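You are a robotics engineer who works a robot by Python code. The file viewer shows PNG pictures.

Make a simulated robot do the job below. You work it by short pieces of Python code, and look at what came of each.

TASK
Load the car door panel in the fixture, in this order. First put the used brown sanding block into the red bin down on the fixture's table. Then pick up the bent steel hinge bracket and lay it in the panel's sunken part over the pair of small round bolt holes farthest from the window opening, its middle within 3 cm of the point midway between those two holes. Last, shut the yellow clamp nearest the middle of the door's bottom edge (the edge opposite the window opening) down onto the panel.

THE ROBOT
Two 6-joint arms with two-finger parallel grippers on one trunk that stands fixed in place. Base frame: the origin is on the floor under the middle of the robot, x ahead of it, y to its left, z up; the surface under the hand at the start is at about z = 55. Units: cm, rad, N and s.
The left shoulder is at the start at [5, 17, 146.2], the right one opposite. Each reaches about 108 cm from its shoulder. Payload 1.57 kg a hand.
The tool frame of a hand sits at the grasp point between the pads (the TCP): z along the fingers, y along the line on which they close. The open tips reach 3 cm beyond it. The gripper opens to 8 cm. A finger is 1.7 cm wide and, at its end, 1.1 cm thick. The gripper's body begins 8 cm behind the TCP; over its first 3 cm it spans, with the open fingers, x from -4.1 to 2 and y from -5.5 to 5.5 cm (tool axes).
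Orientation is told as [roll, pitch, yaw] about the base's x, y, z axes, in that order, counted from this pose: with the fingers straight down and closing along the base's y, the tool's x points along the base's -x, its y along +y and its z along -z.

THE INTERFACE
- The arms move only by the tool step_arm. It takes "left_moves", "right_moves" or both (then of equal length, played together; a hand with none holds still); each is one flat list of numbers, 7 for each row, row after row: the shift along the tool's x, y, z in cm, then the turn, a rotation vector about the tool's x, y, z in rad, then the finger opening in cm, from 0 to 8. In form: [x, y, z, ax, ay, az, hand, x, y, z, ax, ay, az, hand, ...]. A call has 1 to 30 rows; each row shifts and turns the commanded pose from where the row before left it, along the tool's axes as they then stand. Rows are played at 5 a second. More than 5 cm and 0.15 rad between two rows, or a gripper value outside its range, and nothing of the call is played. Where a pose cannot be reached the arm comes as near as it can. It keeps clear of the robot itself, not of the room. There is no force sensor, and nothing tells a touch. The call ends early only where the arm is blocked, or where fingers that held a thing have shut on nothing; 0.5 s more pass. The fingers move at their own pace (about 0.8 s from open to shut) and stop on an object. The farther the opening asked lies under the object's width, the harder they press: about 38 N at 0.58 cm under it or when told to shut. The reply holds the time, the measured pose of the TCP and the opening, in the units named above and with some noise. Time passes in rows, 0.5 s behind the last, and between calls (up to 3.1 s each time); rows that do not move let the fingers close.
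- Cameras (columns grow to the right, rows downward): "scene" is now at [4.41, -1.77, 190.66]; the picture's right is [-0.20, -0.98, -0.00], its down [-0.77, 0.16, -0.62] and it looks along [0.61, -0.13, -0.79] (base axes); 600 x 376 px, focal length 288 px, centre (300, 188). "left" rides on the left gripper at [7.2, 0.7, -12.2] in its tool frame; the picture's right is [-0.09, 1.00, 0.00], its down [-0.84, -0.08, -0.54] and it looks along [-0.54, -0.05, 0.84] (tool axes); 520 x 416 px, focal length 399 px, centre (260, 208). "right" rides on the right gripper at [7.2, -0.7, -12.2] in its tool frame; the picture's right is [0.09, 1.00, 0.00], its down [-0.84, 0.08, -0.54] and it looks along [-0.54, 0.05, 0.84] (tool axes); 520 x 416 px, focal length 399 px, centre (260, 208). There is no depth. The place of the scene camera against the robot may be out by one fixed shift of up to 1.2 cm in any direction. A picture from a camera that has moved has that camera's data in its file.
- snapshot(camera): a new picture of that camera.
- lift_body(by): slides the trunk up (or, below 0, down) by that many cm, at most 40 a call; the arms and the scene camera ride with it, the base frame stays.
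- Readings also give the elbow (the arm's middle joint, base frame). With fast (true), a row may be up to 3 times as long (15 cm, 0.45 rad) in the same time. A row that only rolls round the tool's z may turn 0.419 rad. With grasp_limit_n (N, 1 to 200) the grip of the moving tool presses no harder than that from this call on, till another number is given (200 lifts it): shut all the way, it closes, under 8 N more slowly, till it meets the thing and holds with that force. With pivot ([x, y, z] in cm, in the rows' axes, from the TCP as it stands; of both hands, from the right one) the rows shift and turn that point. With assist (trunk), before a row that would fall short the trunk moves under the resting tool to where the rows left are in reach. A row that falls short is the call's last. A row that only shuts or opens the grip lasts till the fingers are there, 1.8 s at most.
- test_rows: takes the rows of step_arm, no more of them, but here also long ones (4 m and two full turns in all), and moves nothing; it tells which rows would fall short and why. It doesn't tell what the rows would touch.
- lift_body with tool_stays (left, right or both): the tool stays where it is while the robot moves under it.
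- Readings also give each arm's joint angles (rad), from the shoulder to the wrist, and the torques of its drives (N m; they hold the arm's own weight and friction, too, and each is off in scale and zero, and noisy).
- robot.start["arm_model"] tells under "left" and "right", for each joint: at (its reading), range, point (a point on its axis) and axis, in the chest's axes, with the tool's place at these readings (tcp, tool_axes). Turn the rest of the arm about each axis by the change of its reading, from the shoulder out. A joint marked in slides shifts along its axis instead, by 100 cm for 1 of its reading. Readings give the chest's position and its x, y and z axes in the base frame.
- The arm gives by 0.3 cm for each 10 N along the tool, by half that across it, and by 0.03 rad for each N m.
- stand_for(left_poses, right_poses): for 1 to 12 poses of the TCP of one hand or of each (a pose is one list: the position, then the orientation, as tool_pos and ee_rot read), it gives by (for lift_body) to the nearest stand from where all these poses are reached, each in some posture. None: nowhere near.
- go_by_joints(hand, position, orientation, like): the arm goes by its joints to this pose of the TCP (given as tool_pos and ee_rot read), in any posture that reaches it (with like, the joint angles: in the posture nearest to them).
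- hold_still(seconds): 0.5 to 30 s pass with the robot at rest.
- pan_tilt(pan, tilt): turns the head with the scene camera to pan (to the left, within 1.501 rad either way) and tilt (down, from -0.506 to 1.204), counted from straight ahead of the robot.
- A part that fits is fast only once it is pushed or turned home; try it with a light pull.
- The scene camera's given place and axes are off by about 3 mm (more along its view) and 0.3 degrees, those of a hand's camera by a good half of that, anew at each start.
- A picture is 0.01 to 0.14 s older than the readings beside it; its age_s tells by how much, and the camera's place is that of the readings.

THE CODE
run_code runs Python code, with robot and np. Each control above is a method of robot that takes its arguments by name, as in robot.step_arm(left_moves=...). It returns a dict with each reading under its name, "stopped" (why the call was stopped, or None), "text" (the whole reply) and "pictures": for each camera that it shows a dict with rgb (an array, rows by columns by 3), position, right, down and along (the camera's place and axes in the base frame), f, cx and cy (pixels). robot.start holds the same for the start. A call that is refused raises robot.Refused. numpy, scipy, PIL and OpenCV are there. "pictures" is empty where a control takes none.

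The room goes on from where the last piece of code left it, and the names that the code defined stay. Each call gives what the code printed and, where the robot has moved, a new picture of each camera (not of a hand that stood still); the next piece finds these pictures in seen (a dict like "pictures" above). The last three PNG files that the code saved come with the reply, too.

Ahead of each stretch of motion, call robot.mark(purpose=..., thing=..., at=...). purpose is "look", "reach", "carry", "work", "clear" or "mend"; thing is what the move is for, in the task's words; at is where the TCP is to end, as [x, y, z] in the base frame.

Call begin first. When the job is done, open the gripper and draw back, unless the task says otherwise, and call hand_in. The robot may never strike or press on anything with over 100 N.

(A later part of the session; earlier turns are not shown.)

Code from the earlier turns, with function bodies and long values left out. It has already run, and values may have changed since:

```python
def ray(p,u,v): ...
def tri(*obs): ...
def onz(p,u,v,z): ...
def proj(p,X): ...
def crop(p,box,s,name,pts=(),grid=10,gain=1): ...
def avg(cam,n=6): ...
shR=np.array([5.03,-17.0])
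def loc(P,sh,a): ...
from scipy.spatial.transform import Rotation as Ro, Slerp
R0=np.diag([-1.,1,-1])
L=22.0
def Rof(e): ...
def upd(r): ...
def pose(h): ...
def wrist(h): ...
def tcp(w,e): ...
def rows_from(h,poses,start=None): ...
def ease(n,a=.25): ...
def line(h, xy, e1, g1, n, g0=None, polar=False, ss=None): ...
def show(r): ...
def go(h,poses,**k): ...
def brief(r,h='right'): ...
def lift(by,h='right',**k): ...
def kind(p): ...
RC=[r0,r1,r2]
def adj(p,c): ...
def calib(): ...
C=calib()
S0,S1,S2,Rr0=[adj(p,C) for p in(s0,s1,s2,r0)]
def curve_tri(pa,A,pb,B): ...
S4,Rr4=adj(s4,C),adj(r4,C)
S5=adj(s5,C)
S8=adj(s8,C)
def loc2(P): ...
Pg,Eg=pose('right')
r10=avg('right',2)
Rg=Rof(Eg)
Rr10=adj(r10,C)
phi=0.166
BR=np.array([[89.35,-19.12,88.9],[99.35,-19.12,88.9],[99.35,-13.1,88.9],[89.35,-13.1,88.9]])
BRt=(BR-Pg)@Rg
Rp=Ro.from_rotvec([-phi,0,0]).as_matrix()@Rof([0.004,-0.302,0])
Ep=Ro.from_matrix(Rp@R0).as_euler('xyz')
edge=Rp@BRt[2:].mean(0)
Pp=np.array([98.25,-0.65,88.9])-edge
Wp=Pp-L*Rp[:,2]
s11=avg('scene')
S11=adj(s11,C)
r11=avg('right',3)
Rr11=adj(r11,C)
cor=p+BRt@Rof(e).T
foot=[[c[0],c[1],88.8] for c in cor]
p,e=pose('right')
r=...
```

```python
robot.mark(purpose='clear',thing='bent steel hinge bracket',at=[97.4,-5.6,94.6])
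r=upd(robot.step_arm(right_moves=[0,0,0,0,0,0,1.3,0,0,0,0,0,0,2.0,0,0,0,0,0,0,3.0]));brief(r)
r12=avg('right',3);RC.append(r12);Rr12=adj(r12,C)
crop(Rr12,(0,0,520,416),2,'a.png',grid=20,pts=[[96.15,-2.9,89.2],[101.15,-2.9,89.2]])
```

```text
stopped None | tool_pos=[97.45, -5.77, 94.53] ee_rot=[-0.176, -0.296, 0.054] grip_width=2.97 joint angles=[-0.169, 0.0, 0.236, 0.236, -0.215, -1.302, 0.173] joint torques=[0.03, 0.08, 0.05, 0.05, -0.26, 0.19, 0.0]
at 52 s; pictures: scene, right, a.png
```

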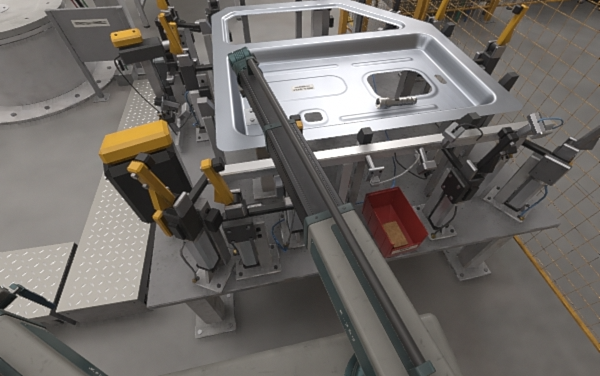

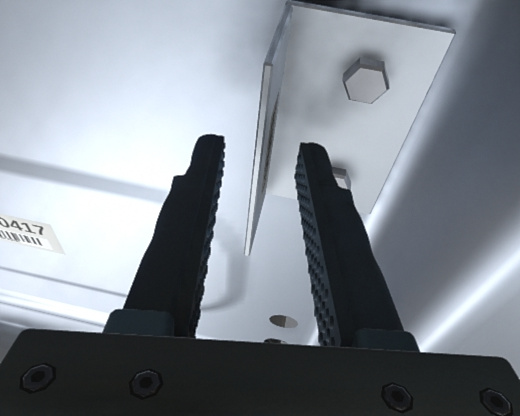

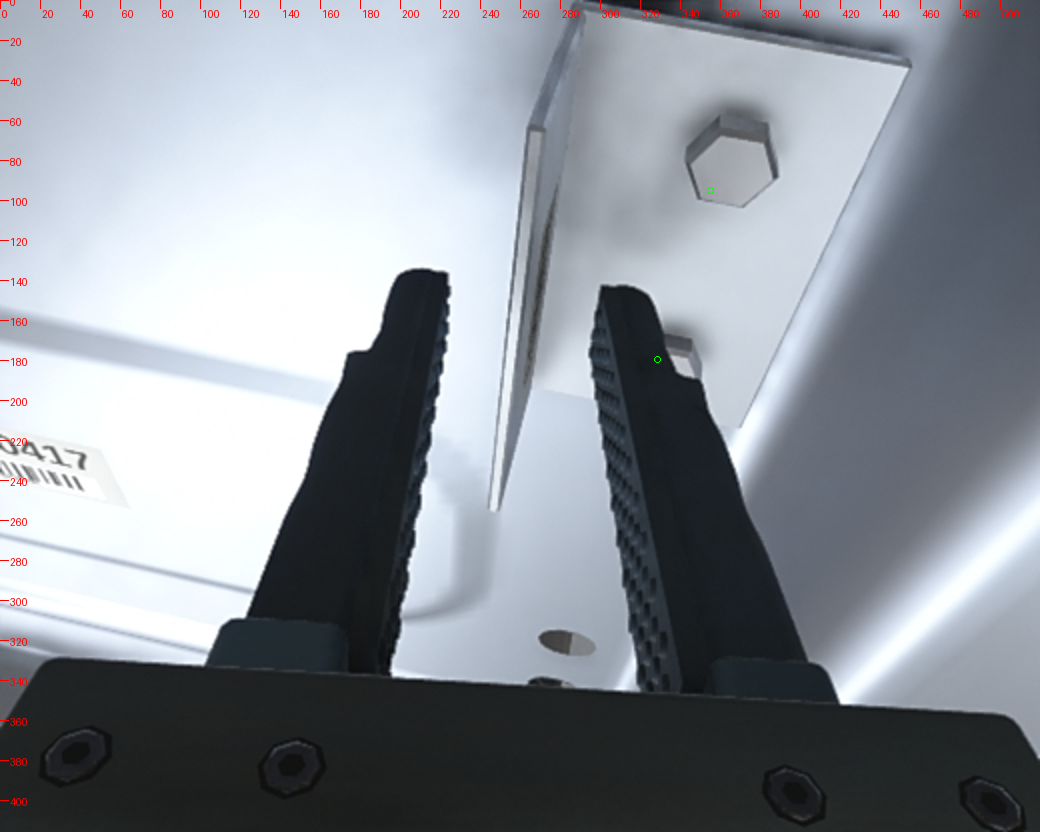

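```python
a,b,c=onz(Rr12,455.5,33,89.2),onz(Rr12,369.5,214,89.2),onz(Rr12,288,4,89.2)
print(a,b,c,'middle',(b+c)/2,'top',onz(Rr12,268,63,93.3),onz(Rr12,246.5,255,93.3))
robot.mark(purpose='clear',thing='bent steel hinge bracket',at=[97.4,-5.8,112.3])
lift(133.0-wrist('right')[2])
crop(S5,(250,0,340,130),8,'a.png',gain=1.5)
crop(S4,(265,15,335,135),9,'b.png',gain=1.5)
crop(S4,(155,60,305,205),7,'c.png',gain=1.5)
```

```text
[93.06 -0.22 89.2 ] [103.06  -0.27  89.2 ] [93.06 -6.15 89.2 ] middle [98.06 -3.21 89.2 ] top [93.09 -6.13 93.3 ] [103.22  -6.15  93.3 ]
stopped None | tool_pos=[97.48, -5.83, 112.4] ee_rot=[-0.176, -0.295, 0.054] grip_width=2.97 joint angles=[-0.169, 0.0, 0.236, 0.236, -0.215, -1.304, 0.173] joint torques=[-0.03, 0.04, -0.47, -0.33, -0.32, 0.2, 0.03]
at 54 s; pictures: scene, right, left, a.png, b.png, c.png
```

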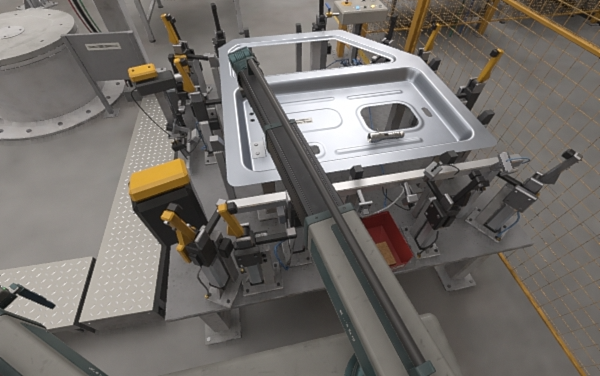

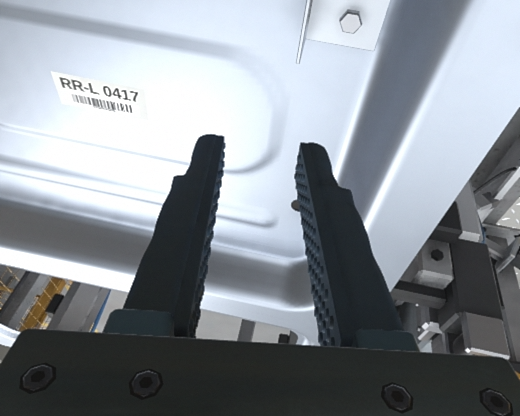

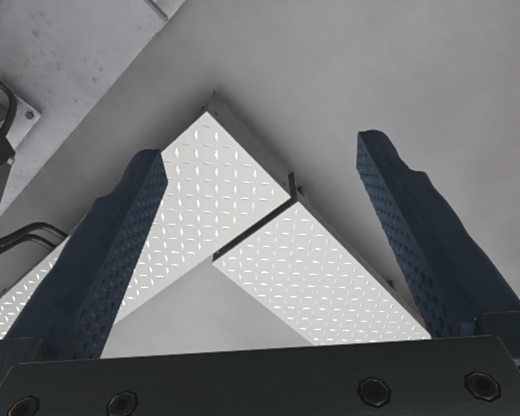

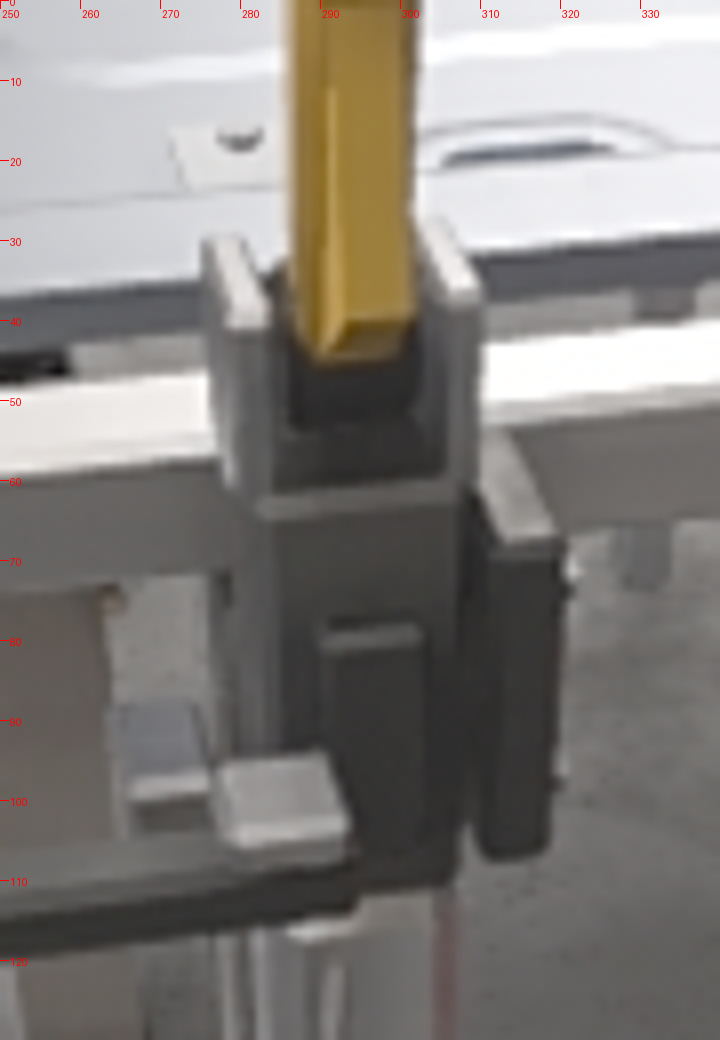

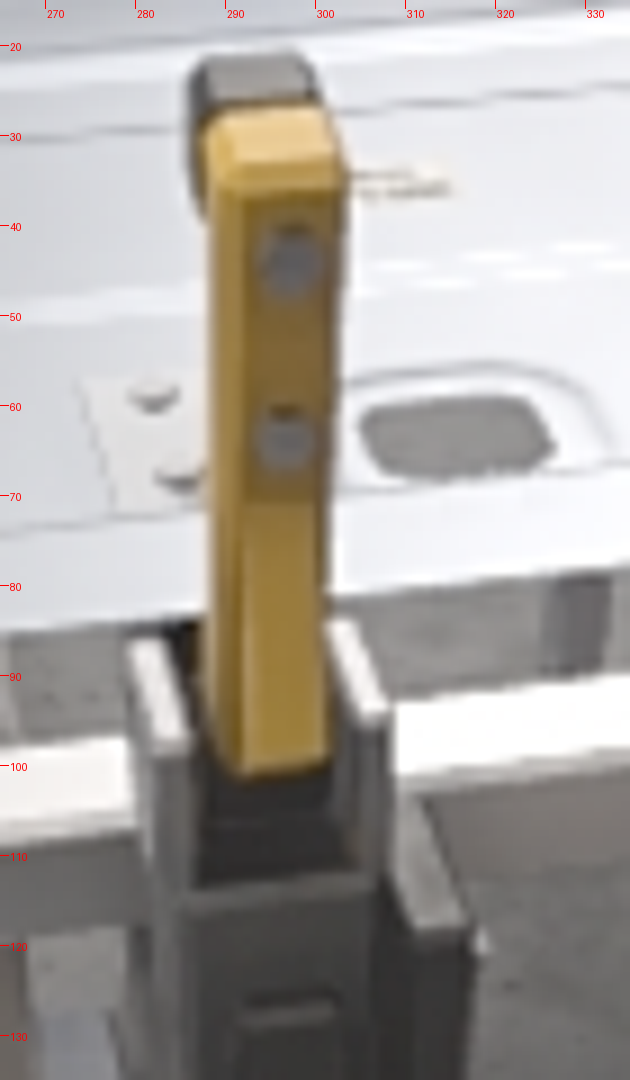

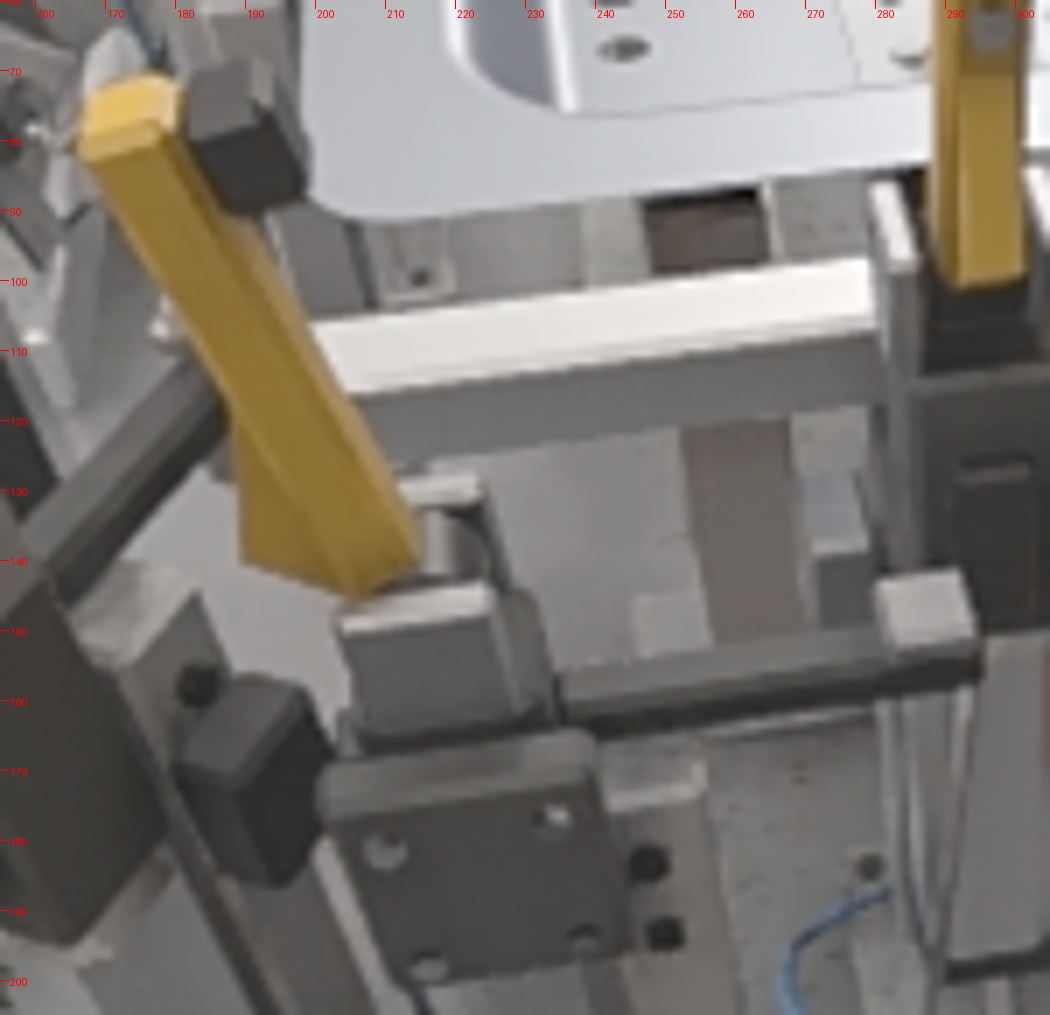

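```python
def ony(p,u,v,y):
    o,d=ray(p,u,v);return np.round(o+d*(y-o[1])/d[1],2)
print('cheekL rear',tri((S5,281,40.5),(S4,284,98),(S2,287,161.5),(S0,290,221)))
print('cheekL front',tri((S5,277.5,29.5),(S4,281,86.3),(S2,284.7,150.7)))
print('cheekR rear',tri((S5,308,37.5),(S4,306.5,95),(S2,305,158.5),(S0,304,218.5)))
print('cheekR front',tri((S5,303.5,27),(S4,302.5,84),(S2,302.3,148.3)))
print('bolt1',tri((S4,297.2,44.2),(S2,297.6,130.8),(S8,298,171)),'bolt2',tri((S4,296.7,64),(S2,297.2,141.7),(S8,297.5,178.7)))
print('heel',tri((S5,297,40),(S4,296.5,100.5),(S2,298,165.5),(S0,298,225.3)))
print('gusset start',tri((S4,296.3,71),(S2,296.7,145)))
print('tip rear',tri((S4,297.3,36),(S2,297.3,126.3),(S0,297.8,202.7)))
print('pad front',tri((S4,293,21),(S2,294.7,112.4),(S0,295.5,190.6)))
print('rim edge',tri((S5,255,35.8),(S4,268.5,85.6)),onz(S5,265,35,95),onz(S4,280,84.5,95),onz(S0,285,199.8,95))
```

```text
cheekL rear (array([ 61.37, -10.45,  99.18]), array([0.03, 0.02, 0.07, 0.07]))
cheekL front (array([ 65.63, -10.48,  99.44]), array([0.05, 0.04, 0.03]))
cheekR rear (array([ 61.34, -15.7 ,  99.28]), array([0.02, 0.04, 0.12, 0.09]))
cheekR front (array([ 65.45, -15.69,  99.53]), array([0.03, 0.06, 0.03]))
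bolt1 (array([ 58.78, -13.03, 112.14]), array([0.04, 0.03, 0.01])) bolt2 (array([ 59.56, -13.05, 107.87]), array([0.05, 0.02, 0.04]))
heel (array([ 58.2 , -12.86, 100.4 ]), array([0.07, 0.16, 0.08, 0.02]))
gusset start (array([ 60.58, -13.15, 105.79]), array([0.05, 0.05]))
tip rear (array([ 58.72, -12.99, 113.63]), array([0.09, 0.07, 0.03]))
pad front (array([ 63.08, -13.13, 114.47]), array([0.03, 0.07, 0.06]))
rim edge (array([71.53, -7.14, 96.2 ]), array([0.98, 0.98])) [73.87 -8.59 95.  ] [ 73.61 -11.34  95.  ] [ 74.23 -10.74  95.  ]
at 54 s; pictures: none, as the robot has not moved
```

```python
from scipy.interpolate import PchipInterpolator
def tip(): 
    p,e=pose('right');return p+3*Rof(e)[:,2]
def tip_poses(xys,es,gs):
    wz=wrist('right')[2];out=[]
    for xy,e,g in zip(xys,es,gs):
        zt=Rof(e)[:,2];w=np.array([xy[0]-25*zt[0],xy[1]-25*zt[1],wz]);out.append((tcp(w,e),np.array(e,float),g))
    return out
wp=np.array([tip()[:2],[80,-6.2],[65,-6.2],[58,-7.2],[55.3,-10.2],[55.6,-13.0]])
d=np.r_[0,np.cumsum(np.linalg.norm(np.diff(wp,axis=0),axis=1))];f=PchipInterpolator(d/d[-1],wp)
ss=ease(22,.35);e0=pose('right')[1];e1=np.array([0,-0.33,0])
P=tip_poses(f(np.clip(ss,0,1)),[e0+(e1-e0)*min(1,s/.7) for s in ss],[max(0,3*(1-s/.3)) if s<.15 else 0 for s in ss])
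robot.mark(purpose='reach',thing='yellow clamp nearest the middle of the bottom edge',at=[float(v) for v in P[-1][0].round(1)])
go('right',P);print(tip())
s13=avg('scene');S13=adj(s13,C);r13=avg('right',3);RC.append(r13);Rr13=adj(r13,C)
crop(Rr13,(0,0,520,416),2,'a.png',grid=20,gain=1.2,pts=[[61.37,-10.45,99.2],[65.6,-10.48,99.4],[61.34,-15.7,99.3],[65.5,-15.7,99.5],[58.2,-13,100.4]])
```

```text
stopped None | tool_pos=[54.54, -12.86, 112.25] ee_rot=[-0.001, -0.334, -0.002] grip_width=0.0 joint angles=[-0.096, 0.0, 0.012, 0.014, -0.033, -1.239, 0.105] joint torques=[-0.5, 0.06, -0.37, -0.16, -0.12, 0.25, 0.06]
[ 55.52346533 -12.86496694 109.4157856 ]
at 59 s; pictures: scene, right, a.png
```

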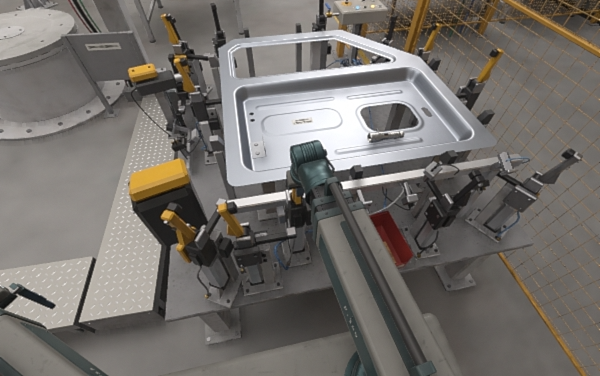

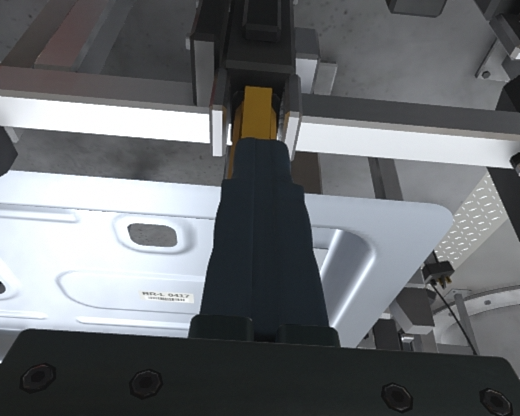

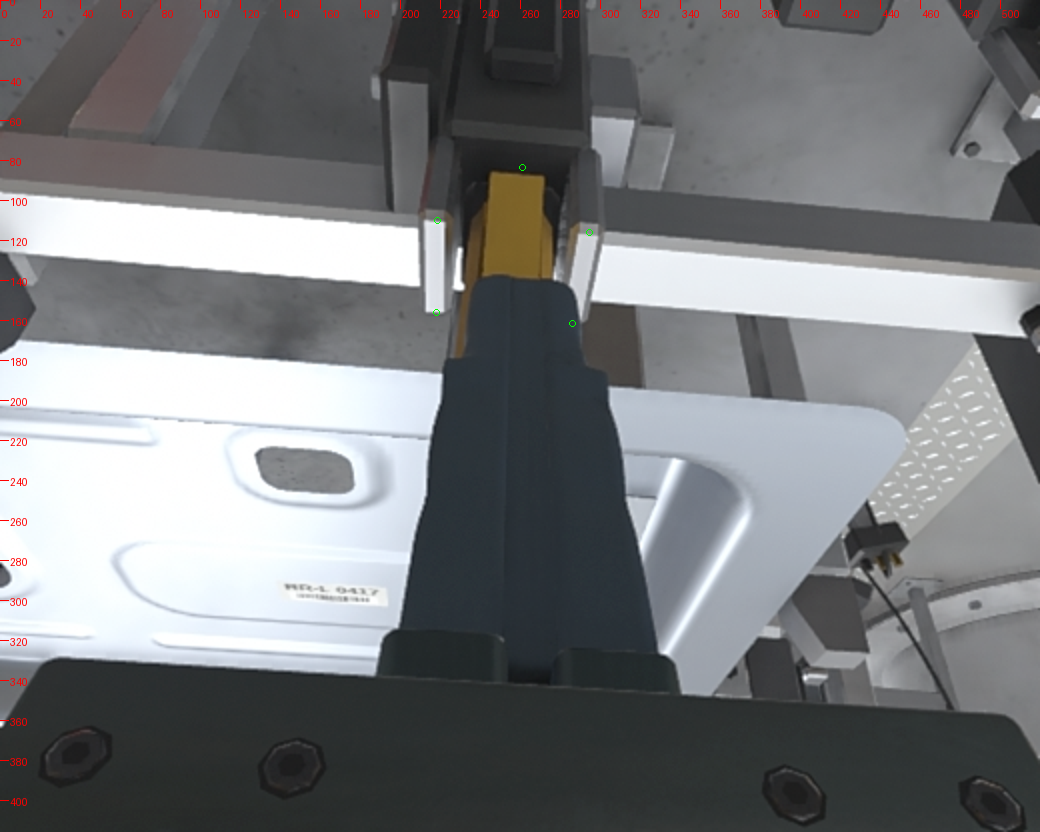

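```python
t0=tip();ss=ease(16,.2);xs=t0[0]+(73.4-t0[0])*ss
es=[[0,-np.interp(x,[62,73.4],[0.33,0.06]),0] for x in xs]
P=tip_poses([[x,np.interp(x,[t0[0],58],[t0[1],-13.05])] for x in xs],es,[0]*16)
robot.mark(purpose='work',thing='yellow clamp nearest the middle of the bottom edge',at=[74.5,-13.05,102.4])
go('right',P);print(tip())
s14=avg('scene');S14=adj(s14,C);r14=avg('right',3);RC.append(r14);Rr14=adj(r14,C)
crop(Rr14,(130,0,390,240),4,'a.png',grid=20,gain=1.2)
crop(S14,(260,130,340,230),9,'b.png',gain=1.3)
```

```text
stopped None | tool_pos=[73.27, -12.95, 111.25] ee_rot=[0.005, -0.048, 0.001] grip_width=0.0 joint angles=[-0.058, 0.0, 0.136, 0.136, 0.002, -1.52, 0.058] joint torques=[0.63, 0.06, 4.13, 3.33, -0.09, 0.71, -0.05]
[ 73.41392784 -12.93485613 108.25349279]
at 63 s; pictures: scene, right, a.png, b.png
```

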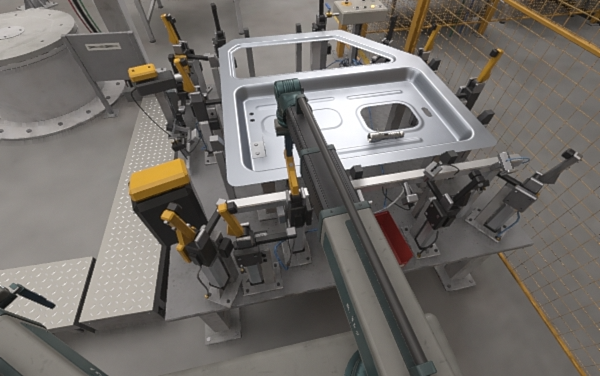

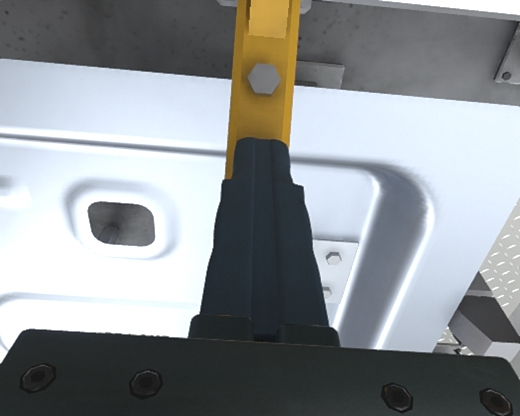

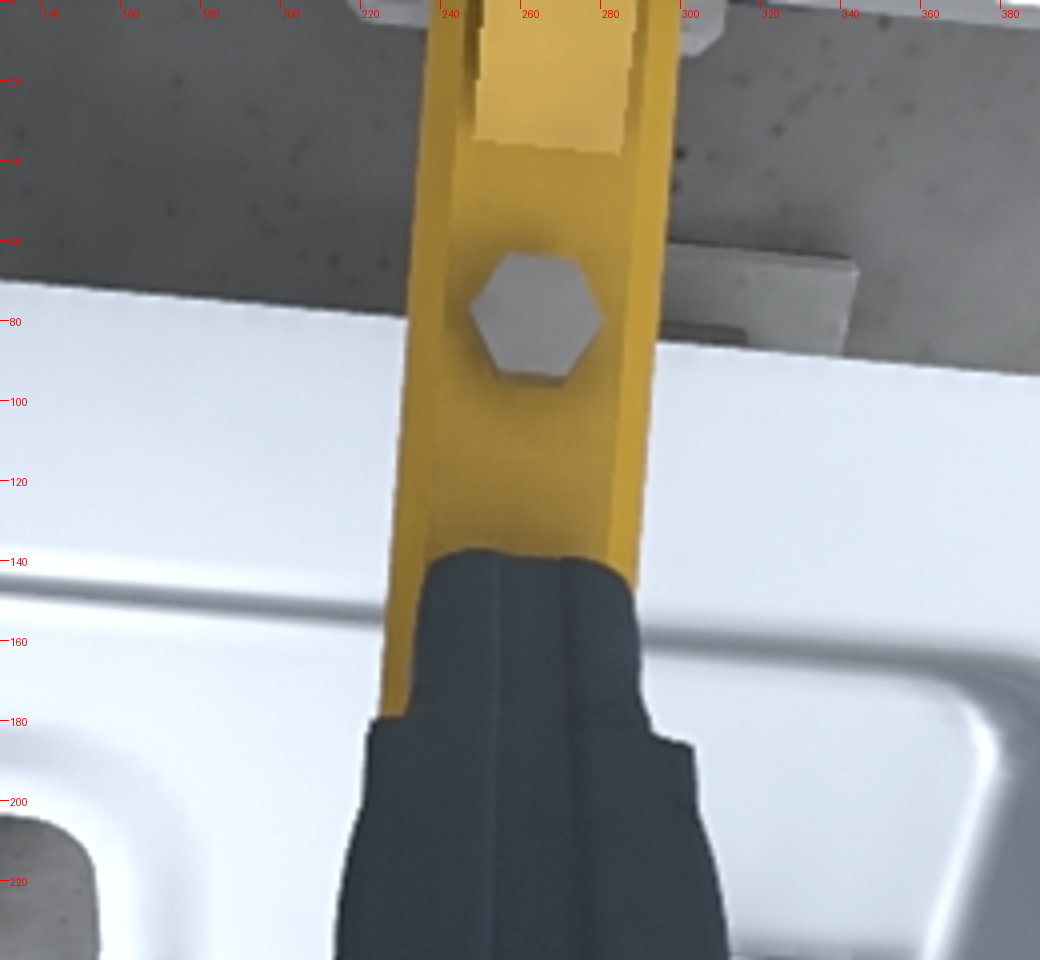

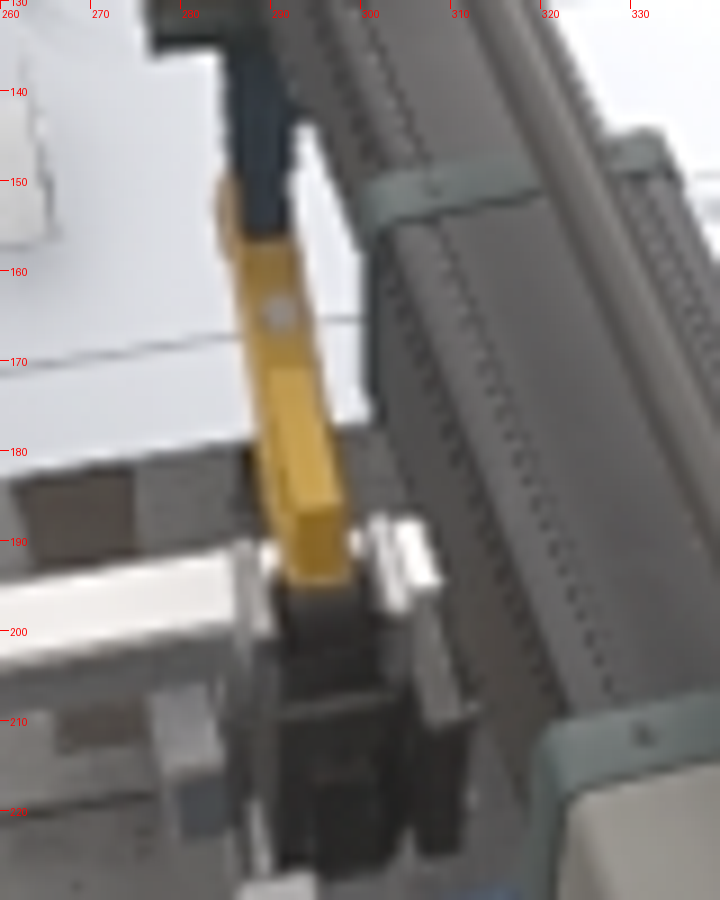

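```python
b14=tri((Rr14,264.2,78.7),(S14,291,164.4));print('bolt2',b14,'gusset start',tri((Rr14,266.5,36.5),(S14,292,170.8)))
robot.mark(purpose='work',thing='yellow clamp nearest the middle of the bottom edge',at=[73.4,-13.0,102.4])
r=lift(-7.3);print(tip(),r['chest position'],r['chest axes'])
s15=avg('scene');S15=adj(s15,C);r15=avg('right',3);RC.append(r15);Rr15=adj(r15,C)
crop(Rr15,(130,0,390,240),4,'a.png',grid=20,gain=1.2)
crop(S15,(260,120,340,220),9,'b.png',gain=1.3)
```

```text
bolt2 (array([ 70.76, -13.11, 106.13]), array([0.08, 0.08])) gusset start (array([ 69.47, -13.15, 104.33]), array([0.05, 0.05]))
stopped the arm was blocked; the commanded pose is now the measured one | tool_pos=[73.35, -12.99, 110.9] ee_rot=[0.002, -0.055, 0.002] grip_width=0.0 joint angles=[-0.058, 0.0, 0.134, 0.136, 0.002, -1.515, 0.056] joint torques=[0.04, 0.05, -0.44, -0.28, 0.01, 0.0, 0.03]
stopped: the arm was blocked; the commanded pose is now the measured one
[ 73.51490417 -12.98367018 107.90454235] [0.25, 0.1, 132.82] [[1.0, 0.0, -0.001], [0.0, 1.0, -0.0006], [0.001, 0.0006, 1.0]]
at 64 s; pictures: scene, right, left, a.png, b.png
```

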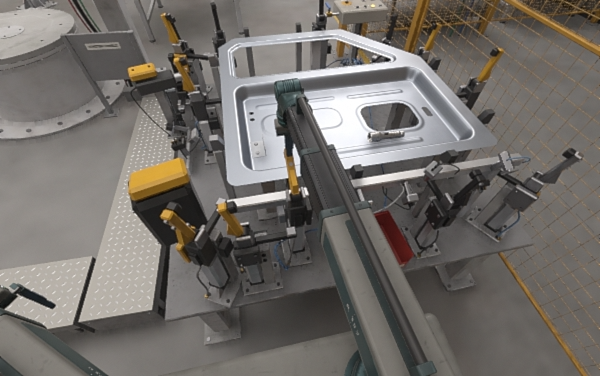

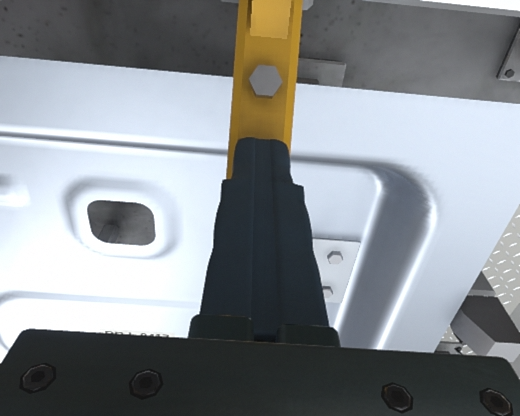

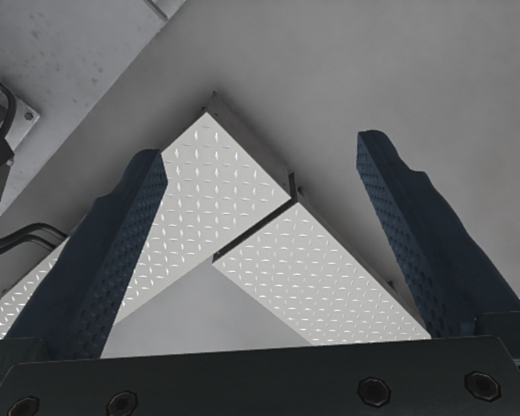

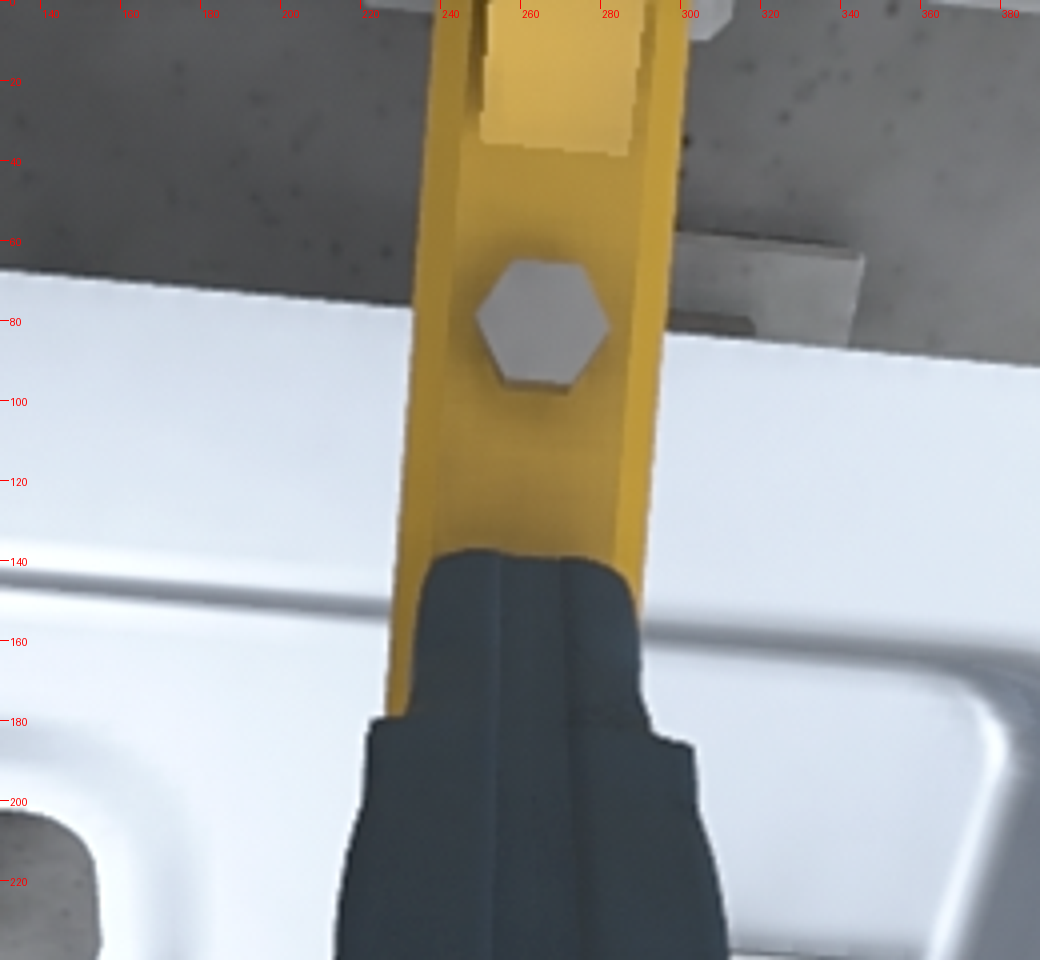

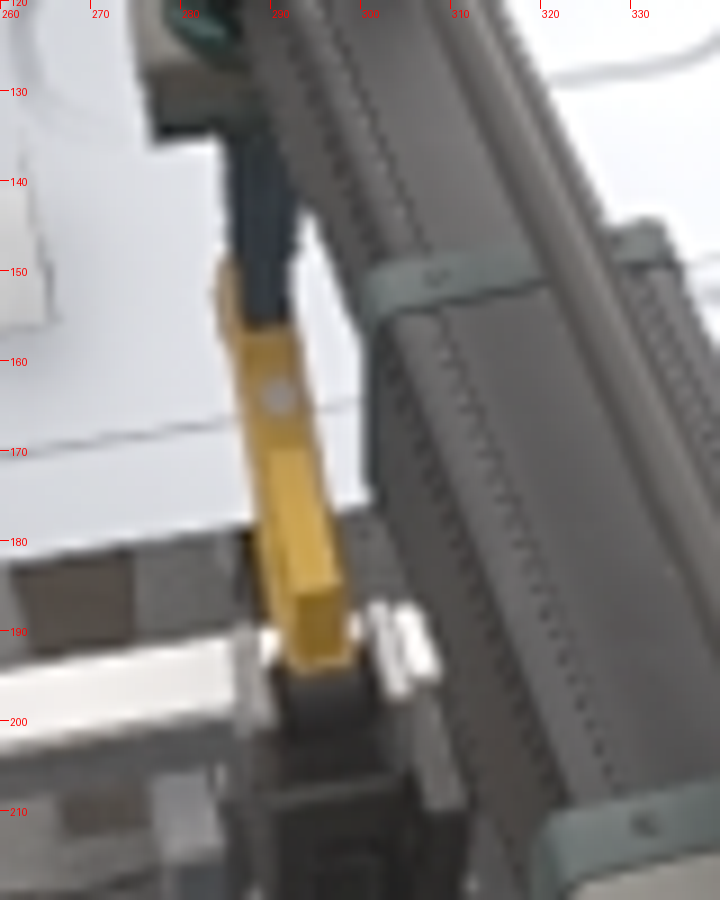

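```python
PV=np.array([63.6,97.4]);ZB=123.45
th0=np.arccos((ZB-107.95)/25);t0=tip();e0=pose('right')[1];ss=ease(9,.25)
P=tip_poses([[t0[0]+(71.9-t0[0])*min(1,2*s),-13.05] for s in ss],[e0+(np.array([0,-th0,0])-e0)*s for s in ss],[0]*9)
robot.mark(purpose='mend',thing='yellow clamp nearest the middle of the bottom edge',at=[69.6,-13.05,109.8])
go('right',P)
lift(ZB-wrist('right')[2]);print(tip(),wrist('right'))
s16=avg('scene');S16=adj(s16,C);r16=avg('right',3);RC.append(r16);Rr16=adj(r16,C)
```

```text
stopped None | tool_pos=[69.53, -12.99, 119.32] ee_rot=[0.0, -0.901, -0.002] grip_width=0.0 joint angles=[-0.084, 0.0, 0.037, 0.037, -0.106, -0.674, 0.138] joint torques=[-0.05, 0.06, -0.41, -0.24, -0.08, 0.59, 0.0]
stopped None | tool_pos=[69.53, -13.04, 109.65] ee_rot=[0.007, -0.902, -0.006] grip_width=0.0 joint angles=[-0.08, 0.0, 0.037, 0.037, -0.099, -0.672, 0.133] joint torques=[-0.15, 0.07, 0.37, 0.36, -0.05, 0.55, -0.01]
[ 71.88373165 -13.03312235 107.78991936] [ 52.26930121 -13.09043608 123.29059139]
at 68 s; pictures: scene, right, left
```

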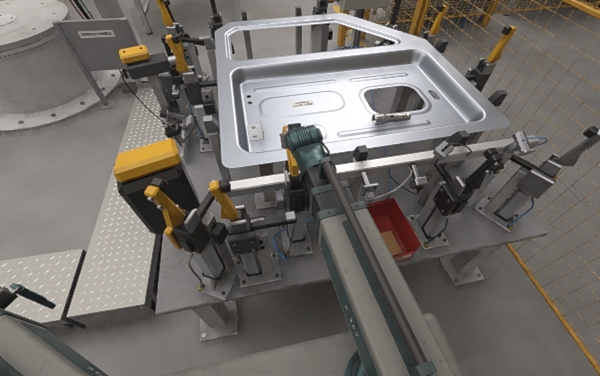

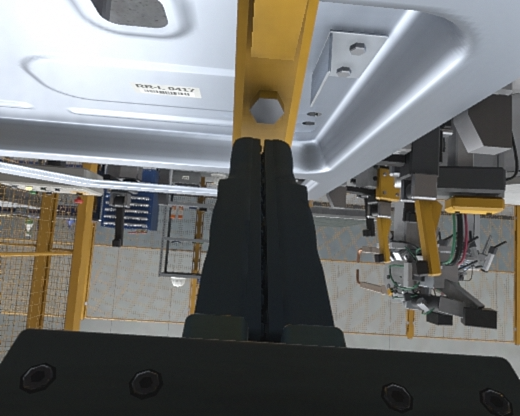

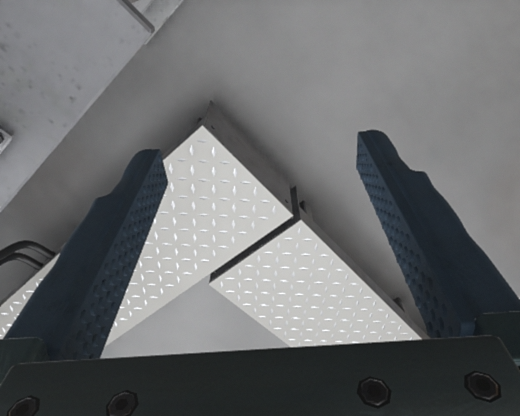

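```python
def arc_poses(als):
    zb=wrist('right')[2];xy=[];es=[]
    for a in np.radians(als):
        t=PV+13.1*np.array([np.cos(a),np.sin(a)])+1.9*np.array([-np.sin(a),np.cos(a)])
        xy.append([t[0],-13.08]);es.append([0,-np.arccos((zb-t[1])/25),0])
    return tip_poses(xy,es,[0]*len(als))
P=arc_poses(43-43*ease(14,.3))
robot.mark(purpose='work',thing='yellow clamp nearest the middle of the bottom edge',at=[float(v) for v in P[-1][0].round(1)])
r=go('right',P);print(tip(),P[-1],r['chest position'],r['chest axes'])
s17=avg('scene');S17=adj(s17,C);r17=avg('right',3);RC.append(r17);Rr17=adj(r17,C)
crop(Rr17,(130,0,390,240),4,'a.png',grid=20,gain=1.2)
crop(S17,(255,115,335,215),9,'b.png',gain=1.3)
```

```text
stopped stopped in row 13 (right hand): the arm was blocked; the commanded pose is now the measured one | tool_pos=[75.38, -12.99, 102.99] ee_rot=[0.001, -0.391, 0.002] grip_width=0.0 joint angles=[-0.061, 0.0, 0.11, 0.11, -0.024, -1.18, 0.065] joint torques=[0.66, 0.07, 0.79, 0.66, -0.18, -0.05, 0.0]
stopped in row 13 (right hand): the arm was blocked; the commanded pose is now the measured one
[ 76.52333054 -12.98471333 100.21641616] (array([ 75.85613866, -13.08      , 102.17887097]), array([ 0.        , -0.28513511,  0.        ]), 0) [0.01, 0.06, 123.22] [[1.0, 0.0001, -0.0003], [-0.0001, 1.0, -0.0007], [0.0003, 0.0007, 1.0]]
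at 71 s; pictures: scene, right, a.png, b.png
```

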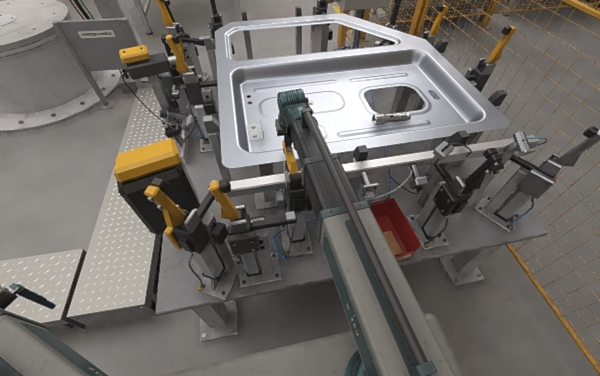

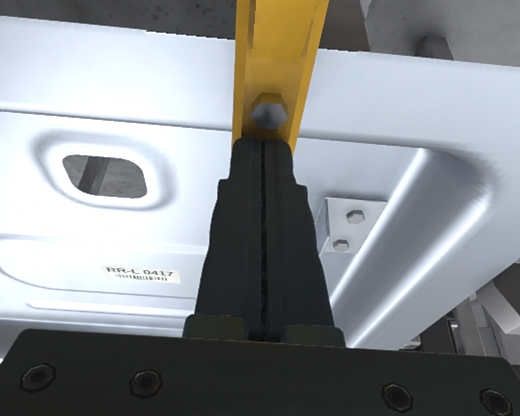

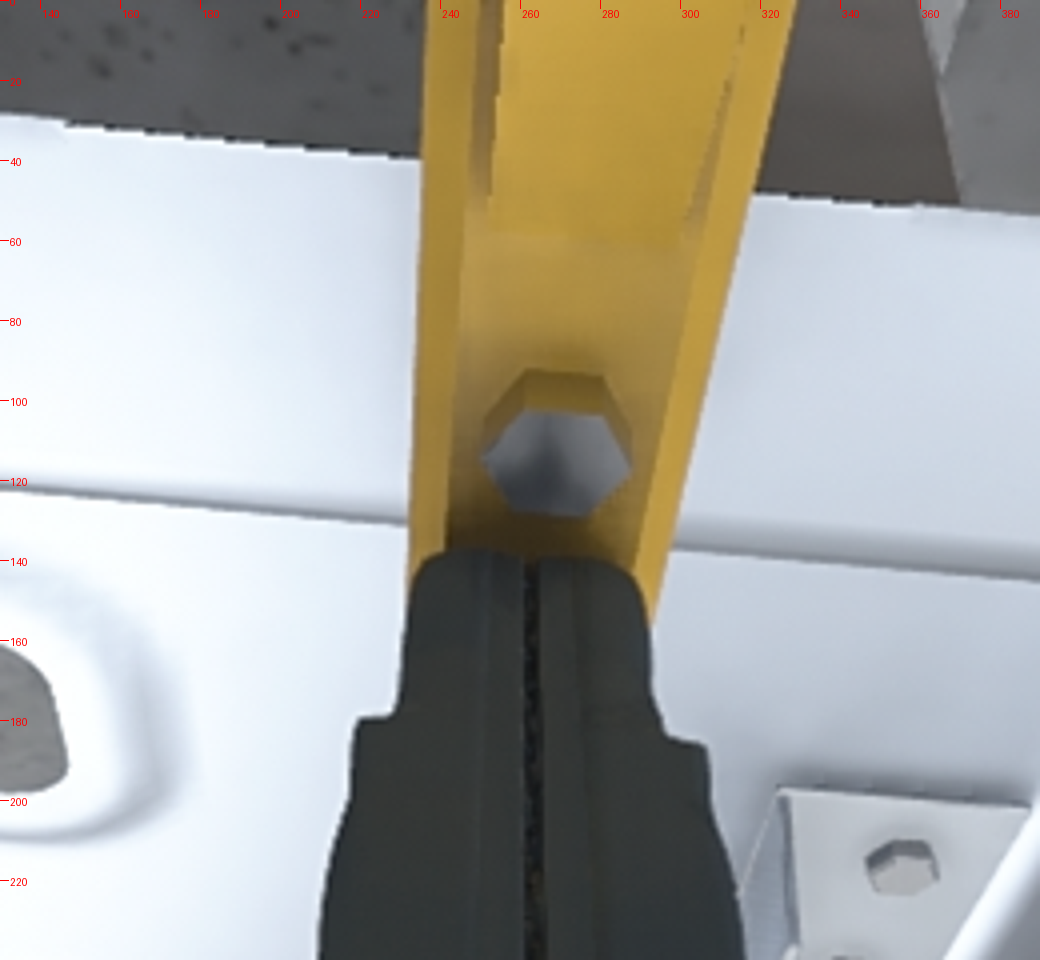

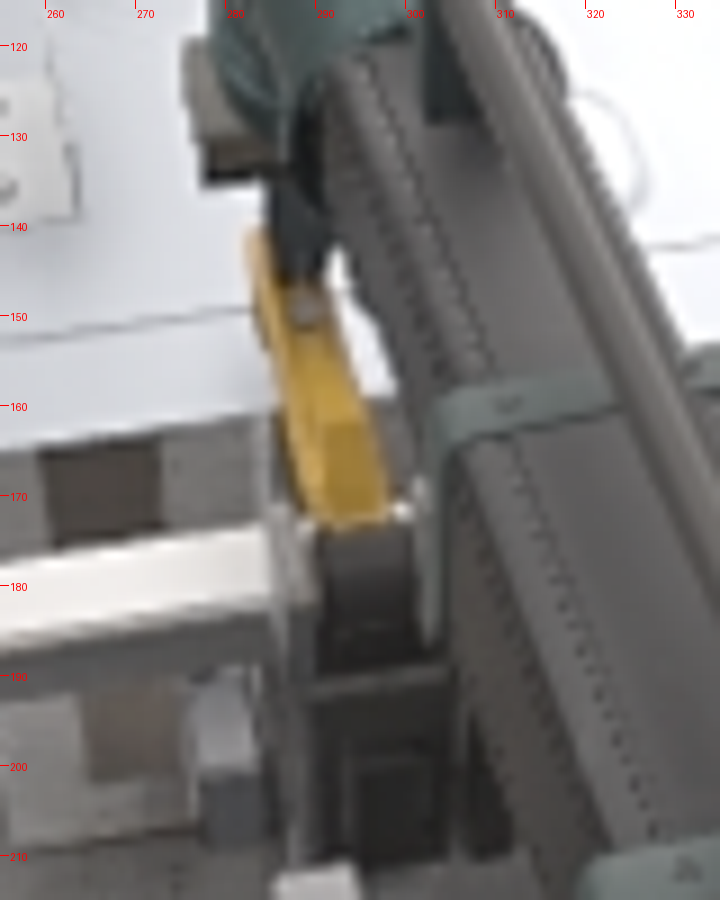

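```python
b17=tri((Rr17,269,115.5),(S17,288.8,149.3));print('bolt2',b17)
print('heel',ony(S17,294.3,161.7,-13.05),[onz(S17,294.3,161.7,z) for z in (101.5,102,102.5)])
def depth_pt(p,u,v,wpx,w):
    o,d=ray(p,u,v);return np.round(o+d*(w*p['f']/wpx)/(d@p['along']),2)
wb=33.6*((b14[0]-Rr14['position'])@Rr14['along'])/Rr14['f'];print('bolt width',wb,depth_pt(Rr17,269,115.5,37.5,wb))
def ang(P,pv): return np.round([np.hypot(P[0]-pv[0],P[2]-pv[1]),np.degrees(np.arctan2(P[2]-pv[1],P[0]-pv[0]))],2)
for pv in([63.6,97.4],[63.45,97.6],[63.45,97.9]):
    print(pv,ang([59.56,0,107.87],pv),ang(b14[0],pv),ang(b17[0],pv))
# slope of the arm from its two silhouette edges (vanishing direction)
def edges(p,v0,v1):
    im=p['rgb'].astype(float);y=(im[...,0]-im[...,2]);Ls=[];Rs=[]
    for v in range(v0,v1):
        row=y[v,200:345];i=np.where(row>45)[0]
        a,b=i[0],i[-1]
        def sub(k,s):
            hi=row[k+3*s];lo=row[k-4*s];seg=np.clip((row[k-4*s:k+3*s:s]-lo)/(hi-lo),0,1);return k+3*s-s*seg.sum()+.5-.5*s
        Ls.append((200+sub(a,1),v+.5));Rs.append((200+sub(b,-1),v+.5))
    ns=[]
    for E in(np.array(Ls),np.array(Rs)):
        c=np.polyfit(E[:,1],E[:,0],1);print(c,np.std(np.polyval(c,E[:,1])-E[:,0]))
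        ns.append(np.cross(ray(p,np.polyval(c,v0),v0)[1],ray(p,np.polyval(c,v1),v1)[1]))
    d=np.cross(*ns);d/=np.linalg.norm(d)*np.sign(d[0]);return d,np.degrees(np.arcsin(d[2]))
print(edges(Rr14,2,135));print(edges(Rr16,2,135));print(edges(Rr17,2,135));print(edges(Rr17,55,125))
print('rim edge',[ (z,onz(Rr17,200,35.5,z),onz(Rr14,200,77,z),onz(Rr13,330,194,z)) for z in (94.5,95,95.5)])
```

```text
bolt2 (array([ 74.61, -13.09,  99.65]), array([0.01, 0.01]))
heel [ 64.6  -13.05 103.94] [array([ 66.89, -13.47, 101.5 ]), array([ 66.42, -13.38, 102.  ]), array([ 65.95, -13.3 , 102.5 ])]
bolt width 1.4162063321886027 [ 74.34 -13.12  99.93]
[63.6, 97.4] [ 11.22 111.1 ] [11.29 50.64] [11.24 11.55]
[63.45, 97.6] [ 10.98 110.75] [11.23 49.4 ] [11.35 10.41]
[63.45, 97.9] [ 10.7  111.31] [11.01 48.39] [11.3   8.91]
[-6.65960651e-02  2.37339828e+02] 0.2380520738039854
[-8.23698654e-02  3.00995633e+02] 0.23011054782641546
(array([0.87052367, 0.00442921, 0.49210662]), np.float64(29.479137948272303))
[-3.94987436e-02  2.38193862e+02] 0.10626744165619194
[-1.90510376e-01  3.19124143e+02] 0.05880830857315487
(array([ 8.30252918e-01, -7.38959031e-04,  5.57386352e-01]), np.float64(33.875238584868015))
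[-3.14535768e-02  2.36773679e+02] 0.1997462599713918
[-2.35164635e-01  3.29347547e+02] 0.2082006414752649
(array([ 0.99854591,  0.00336724, -0.0538026 ]), np.float64(-3.084150872151389))
[-3.68018371e-02  2.37334327e+02] 0.0936880781100046
[-2.29058503e-01  3.28680066e+02] 0.03925453001870887
(array([ 0.99985156,  0.00117376, -0.0171897 ]), np.float64(-0.9849456552742177))
rim edge [(94.5, array([ 74.79, -16.39,  94.5 ]), array([ 74.69, -17.3 ,  94.5 ]), array([74.6 , -4.66, 94.5 ])), (95, array([ 74.47, -16.31,  95.  ]), array([ 74.53, -17.23,  95.  ]), array([74.03, -4.83, 95.  ])), (95.5, array([ 74.15, -16.24,  95.5 ]), array([ 74.37, -17.17,  95.5 ]), array([73.46, -5.  , 95.5 ]))]
at 71 s; pictures: none, as the robot has not moved
```

```python
t0=tip();zb=wrist('right')[2];zs=np.linspace(t0[2],98.95,8)[1:]
P=tip_poses([[76.65,-13.05]]*7,[[0,-np.arccos((zb-z)/25),0] for z in zs],[0]*7)
robot.mark(purpose='work',thing='yellow clamp nearest the middle of the bottom edge',at=[float(v) for v in P[-1][0].round(1)])
r=go('right',P);print(tip(),P[-1],r['chest position'],r['chest axes'])
s18=avg('scene');S18=adj(s18,C);r18=avg('right',3);RC.append(r18);Rr18=adj(r18,C)
crop(Rr18,(130,0,390,240),4,'a.png',grid=20,gain=1.2,pts=[b17[0],onz(Rr17,200,35.5,94.8),onz(Rr17,355.7,217,90)])
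crop(S18,(255,115,335,215),9,'b.png',gain=1.3,pts=[b17[0]])
print(edges(Rr18,55,125))
```

```text
stopped stopped in row 5 (right hand): the arm was blocked; the commanded pose is now the measured one | tool_pos=[75.43, -13.21, 102.97] ee_rot=[0.003, -0.363, 0.001] grip_width=0.0 joint angles=[-0.058, 0.0, 0.115, 0.115, -0.017, -1.21, 0.059] joint torques=[1.01, 0.07, 2.34, 1.85, -0.07, -2.3, -0.04]
stopped in row 5 (right hand): the arm was blocked; the commanded pose is now the measured one
[ 76.49522668 -13.19993478 100.16550525] (array([ 75.98581999, -13.05      , 101.87555378]), array([ 0.        , -0.22324303,  0.        ]), 0) [-0.26, 0.05, 123.35] [[1.0, 0.0, 0.0024], [0.0, 1.0, -0.0012], [-0.0024, 0.0012, 1.0]]
[-3.80605401e-02  2.37453013e+02] 0.09554799951422109
[-2.22518414e-01  3.27765222e+02] 0.04320142707027624
(array([ 9.99770282e-01, -2.50941537e-04, -2.14317712e-02]), np.float64(-1.2280440627086258))
at 72 s; pictures: scene, a.png, b.png
```

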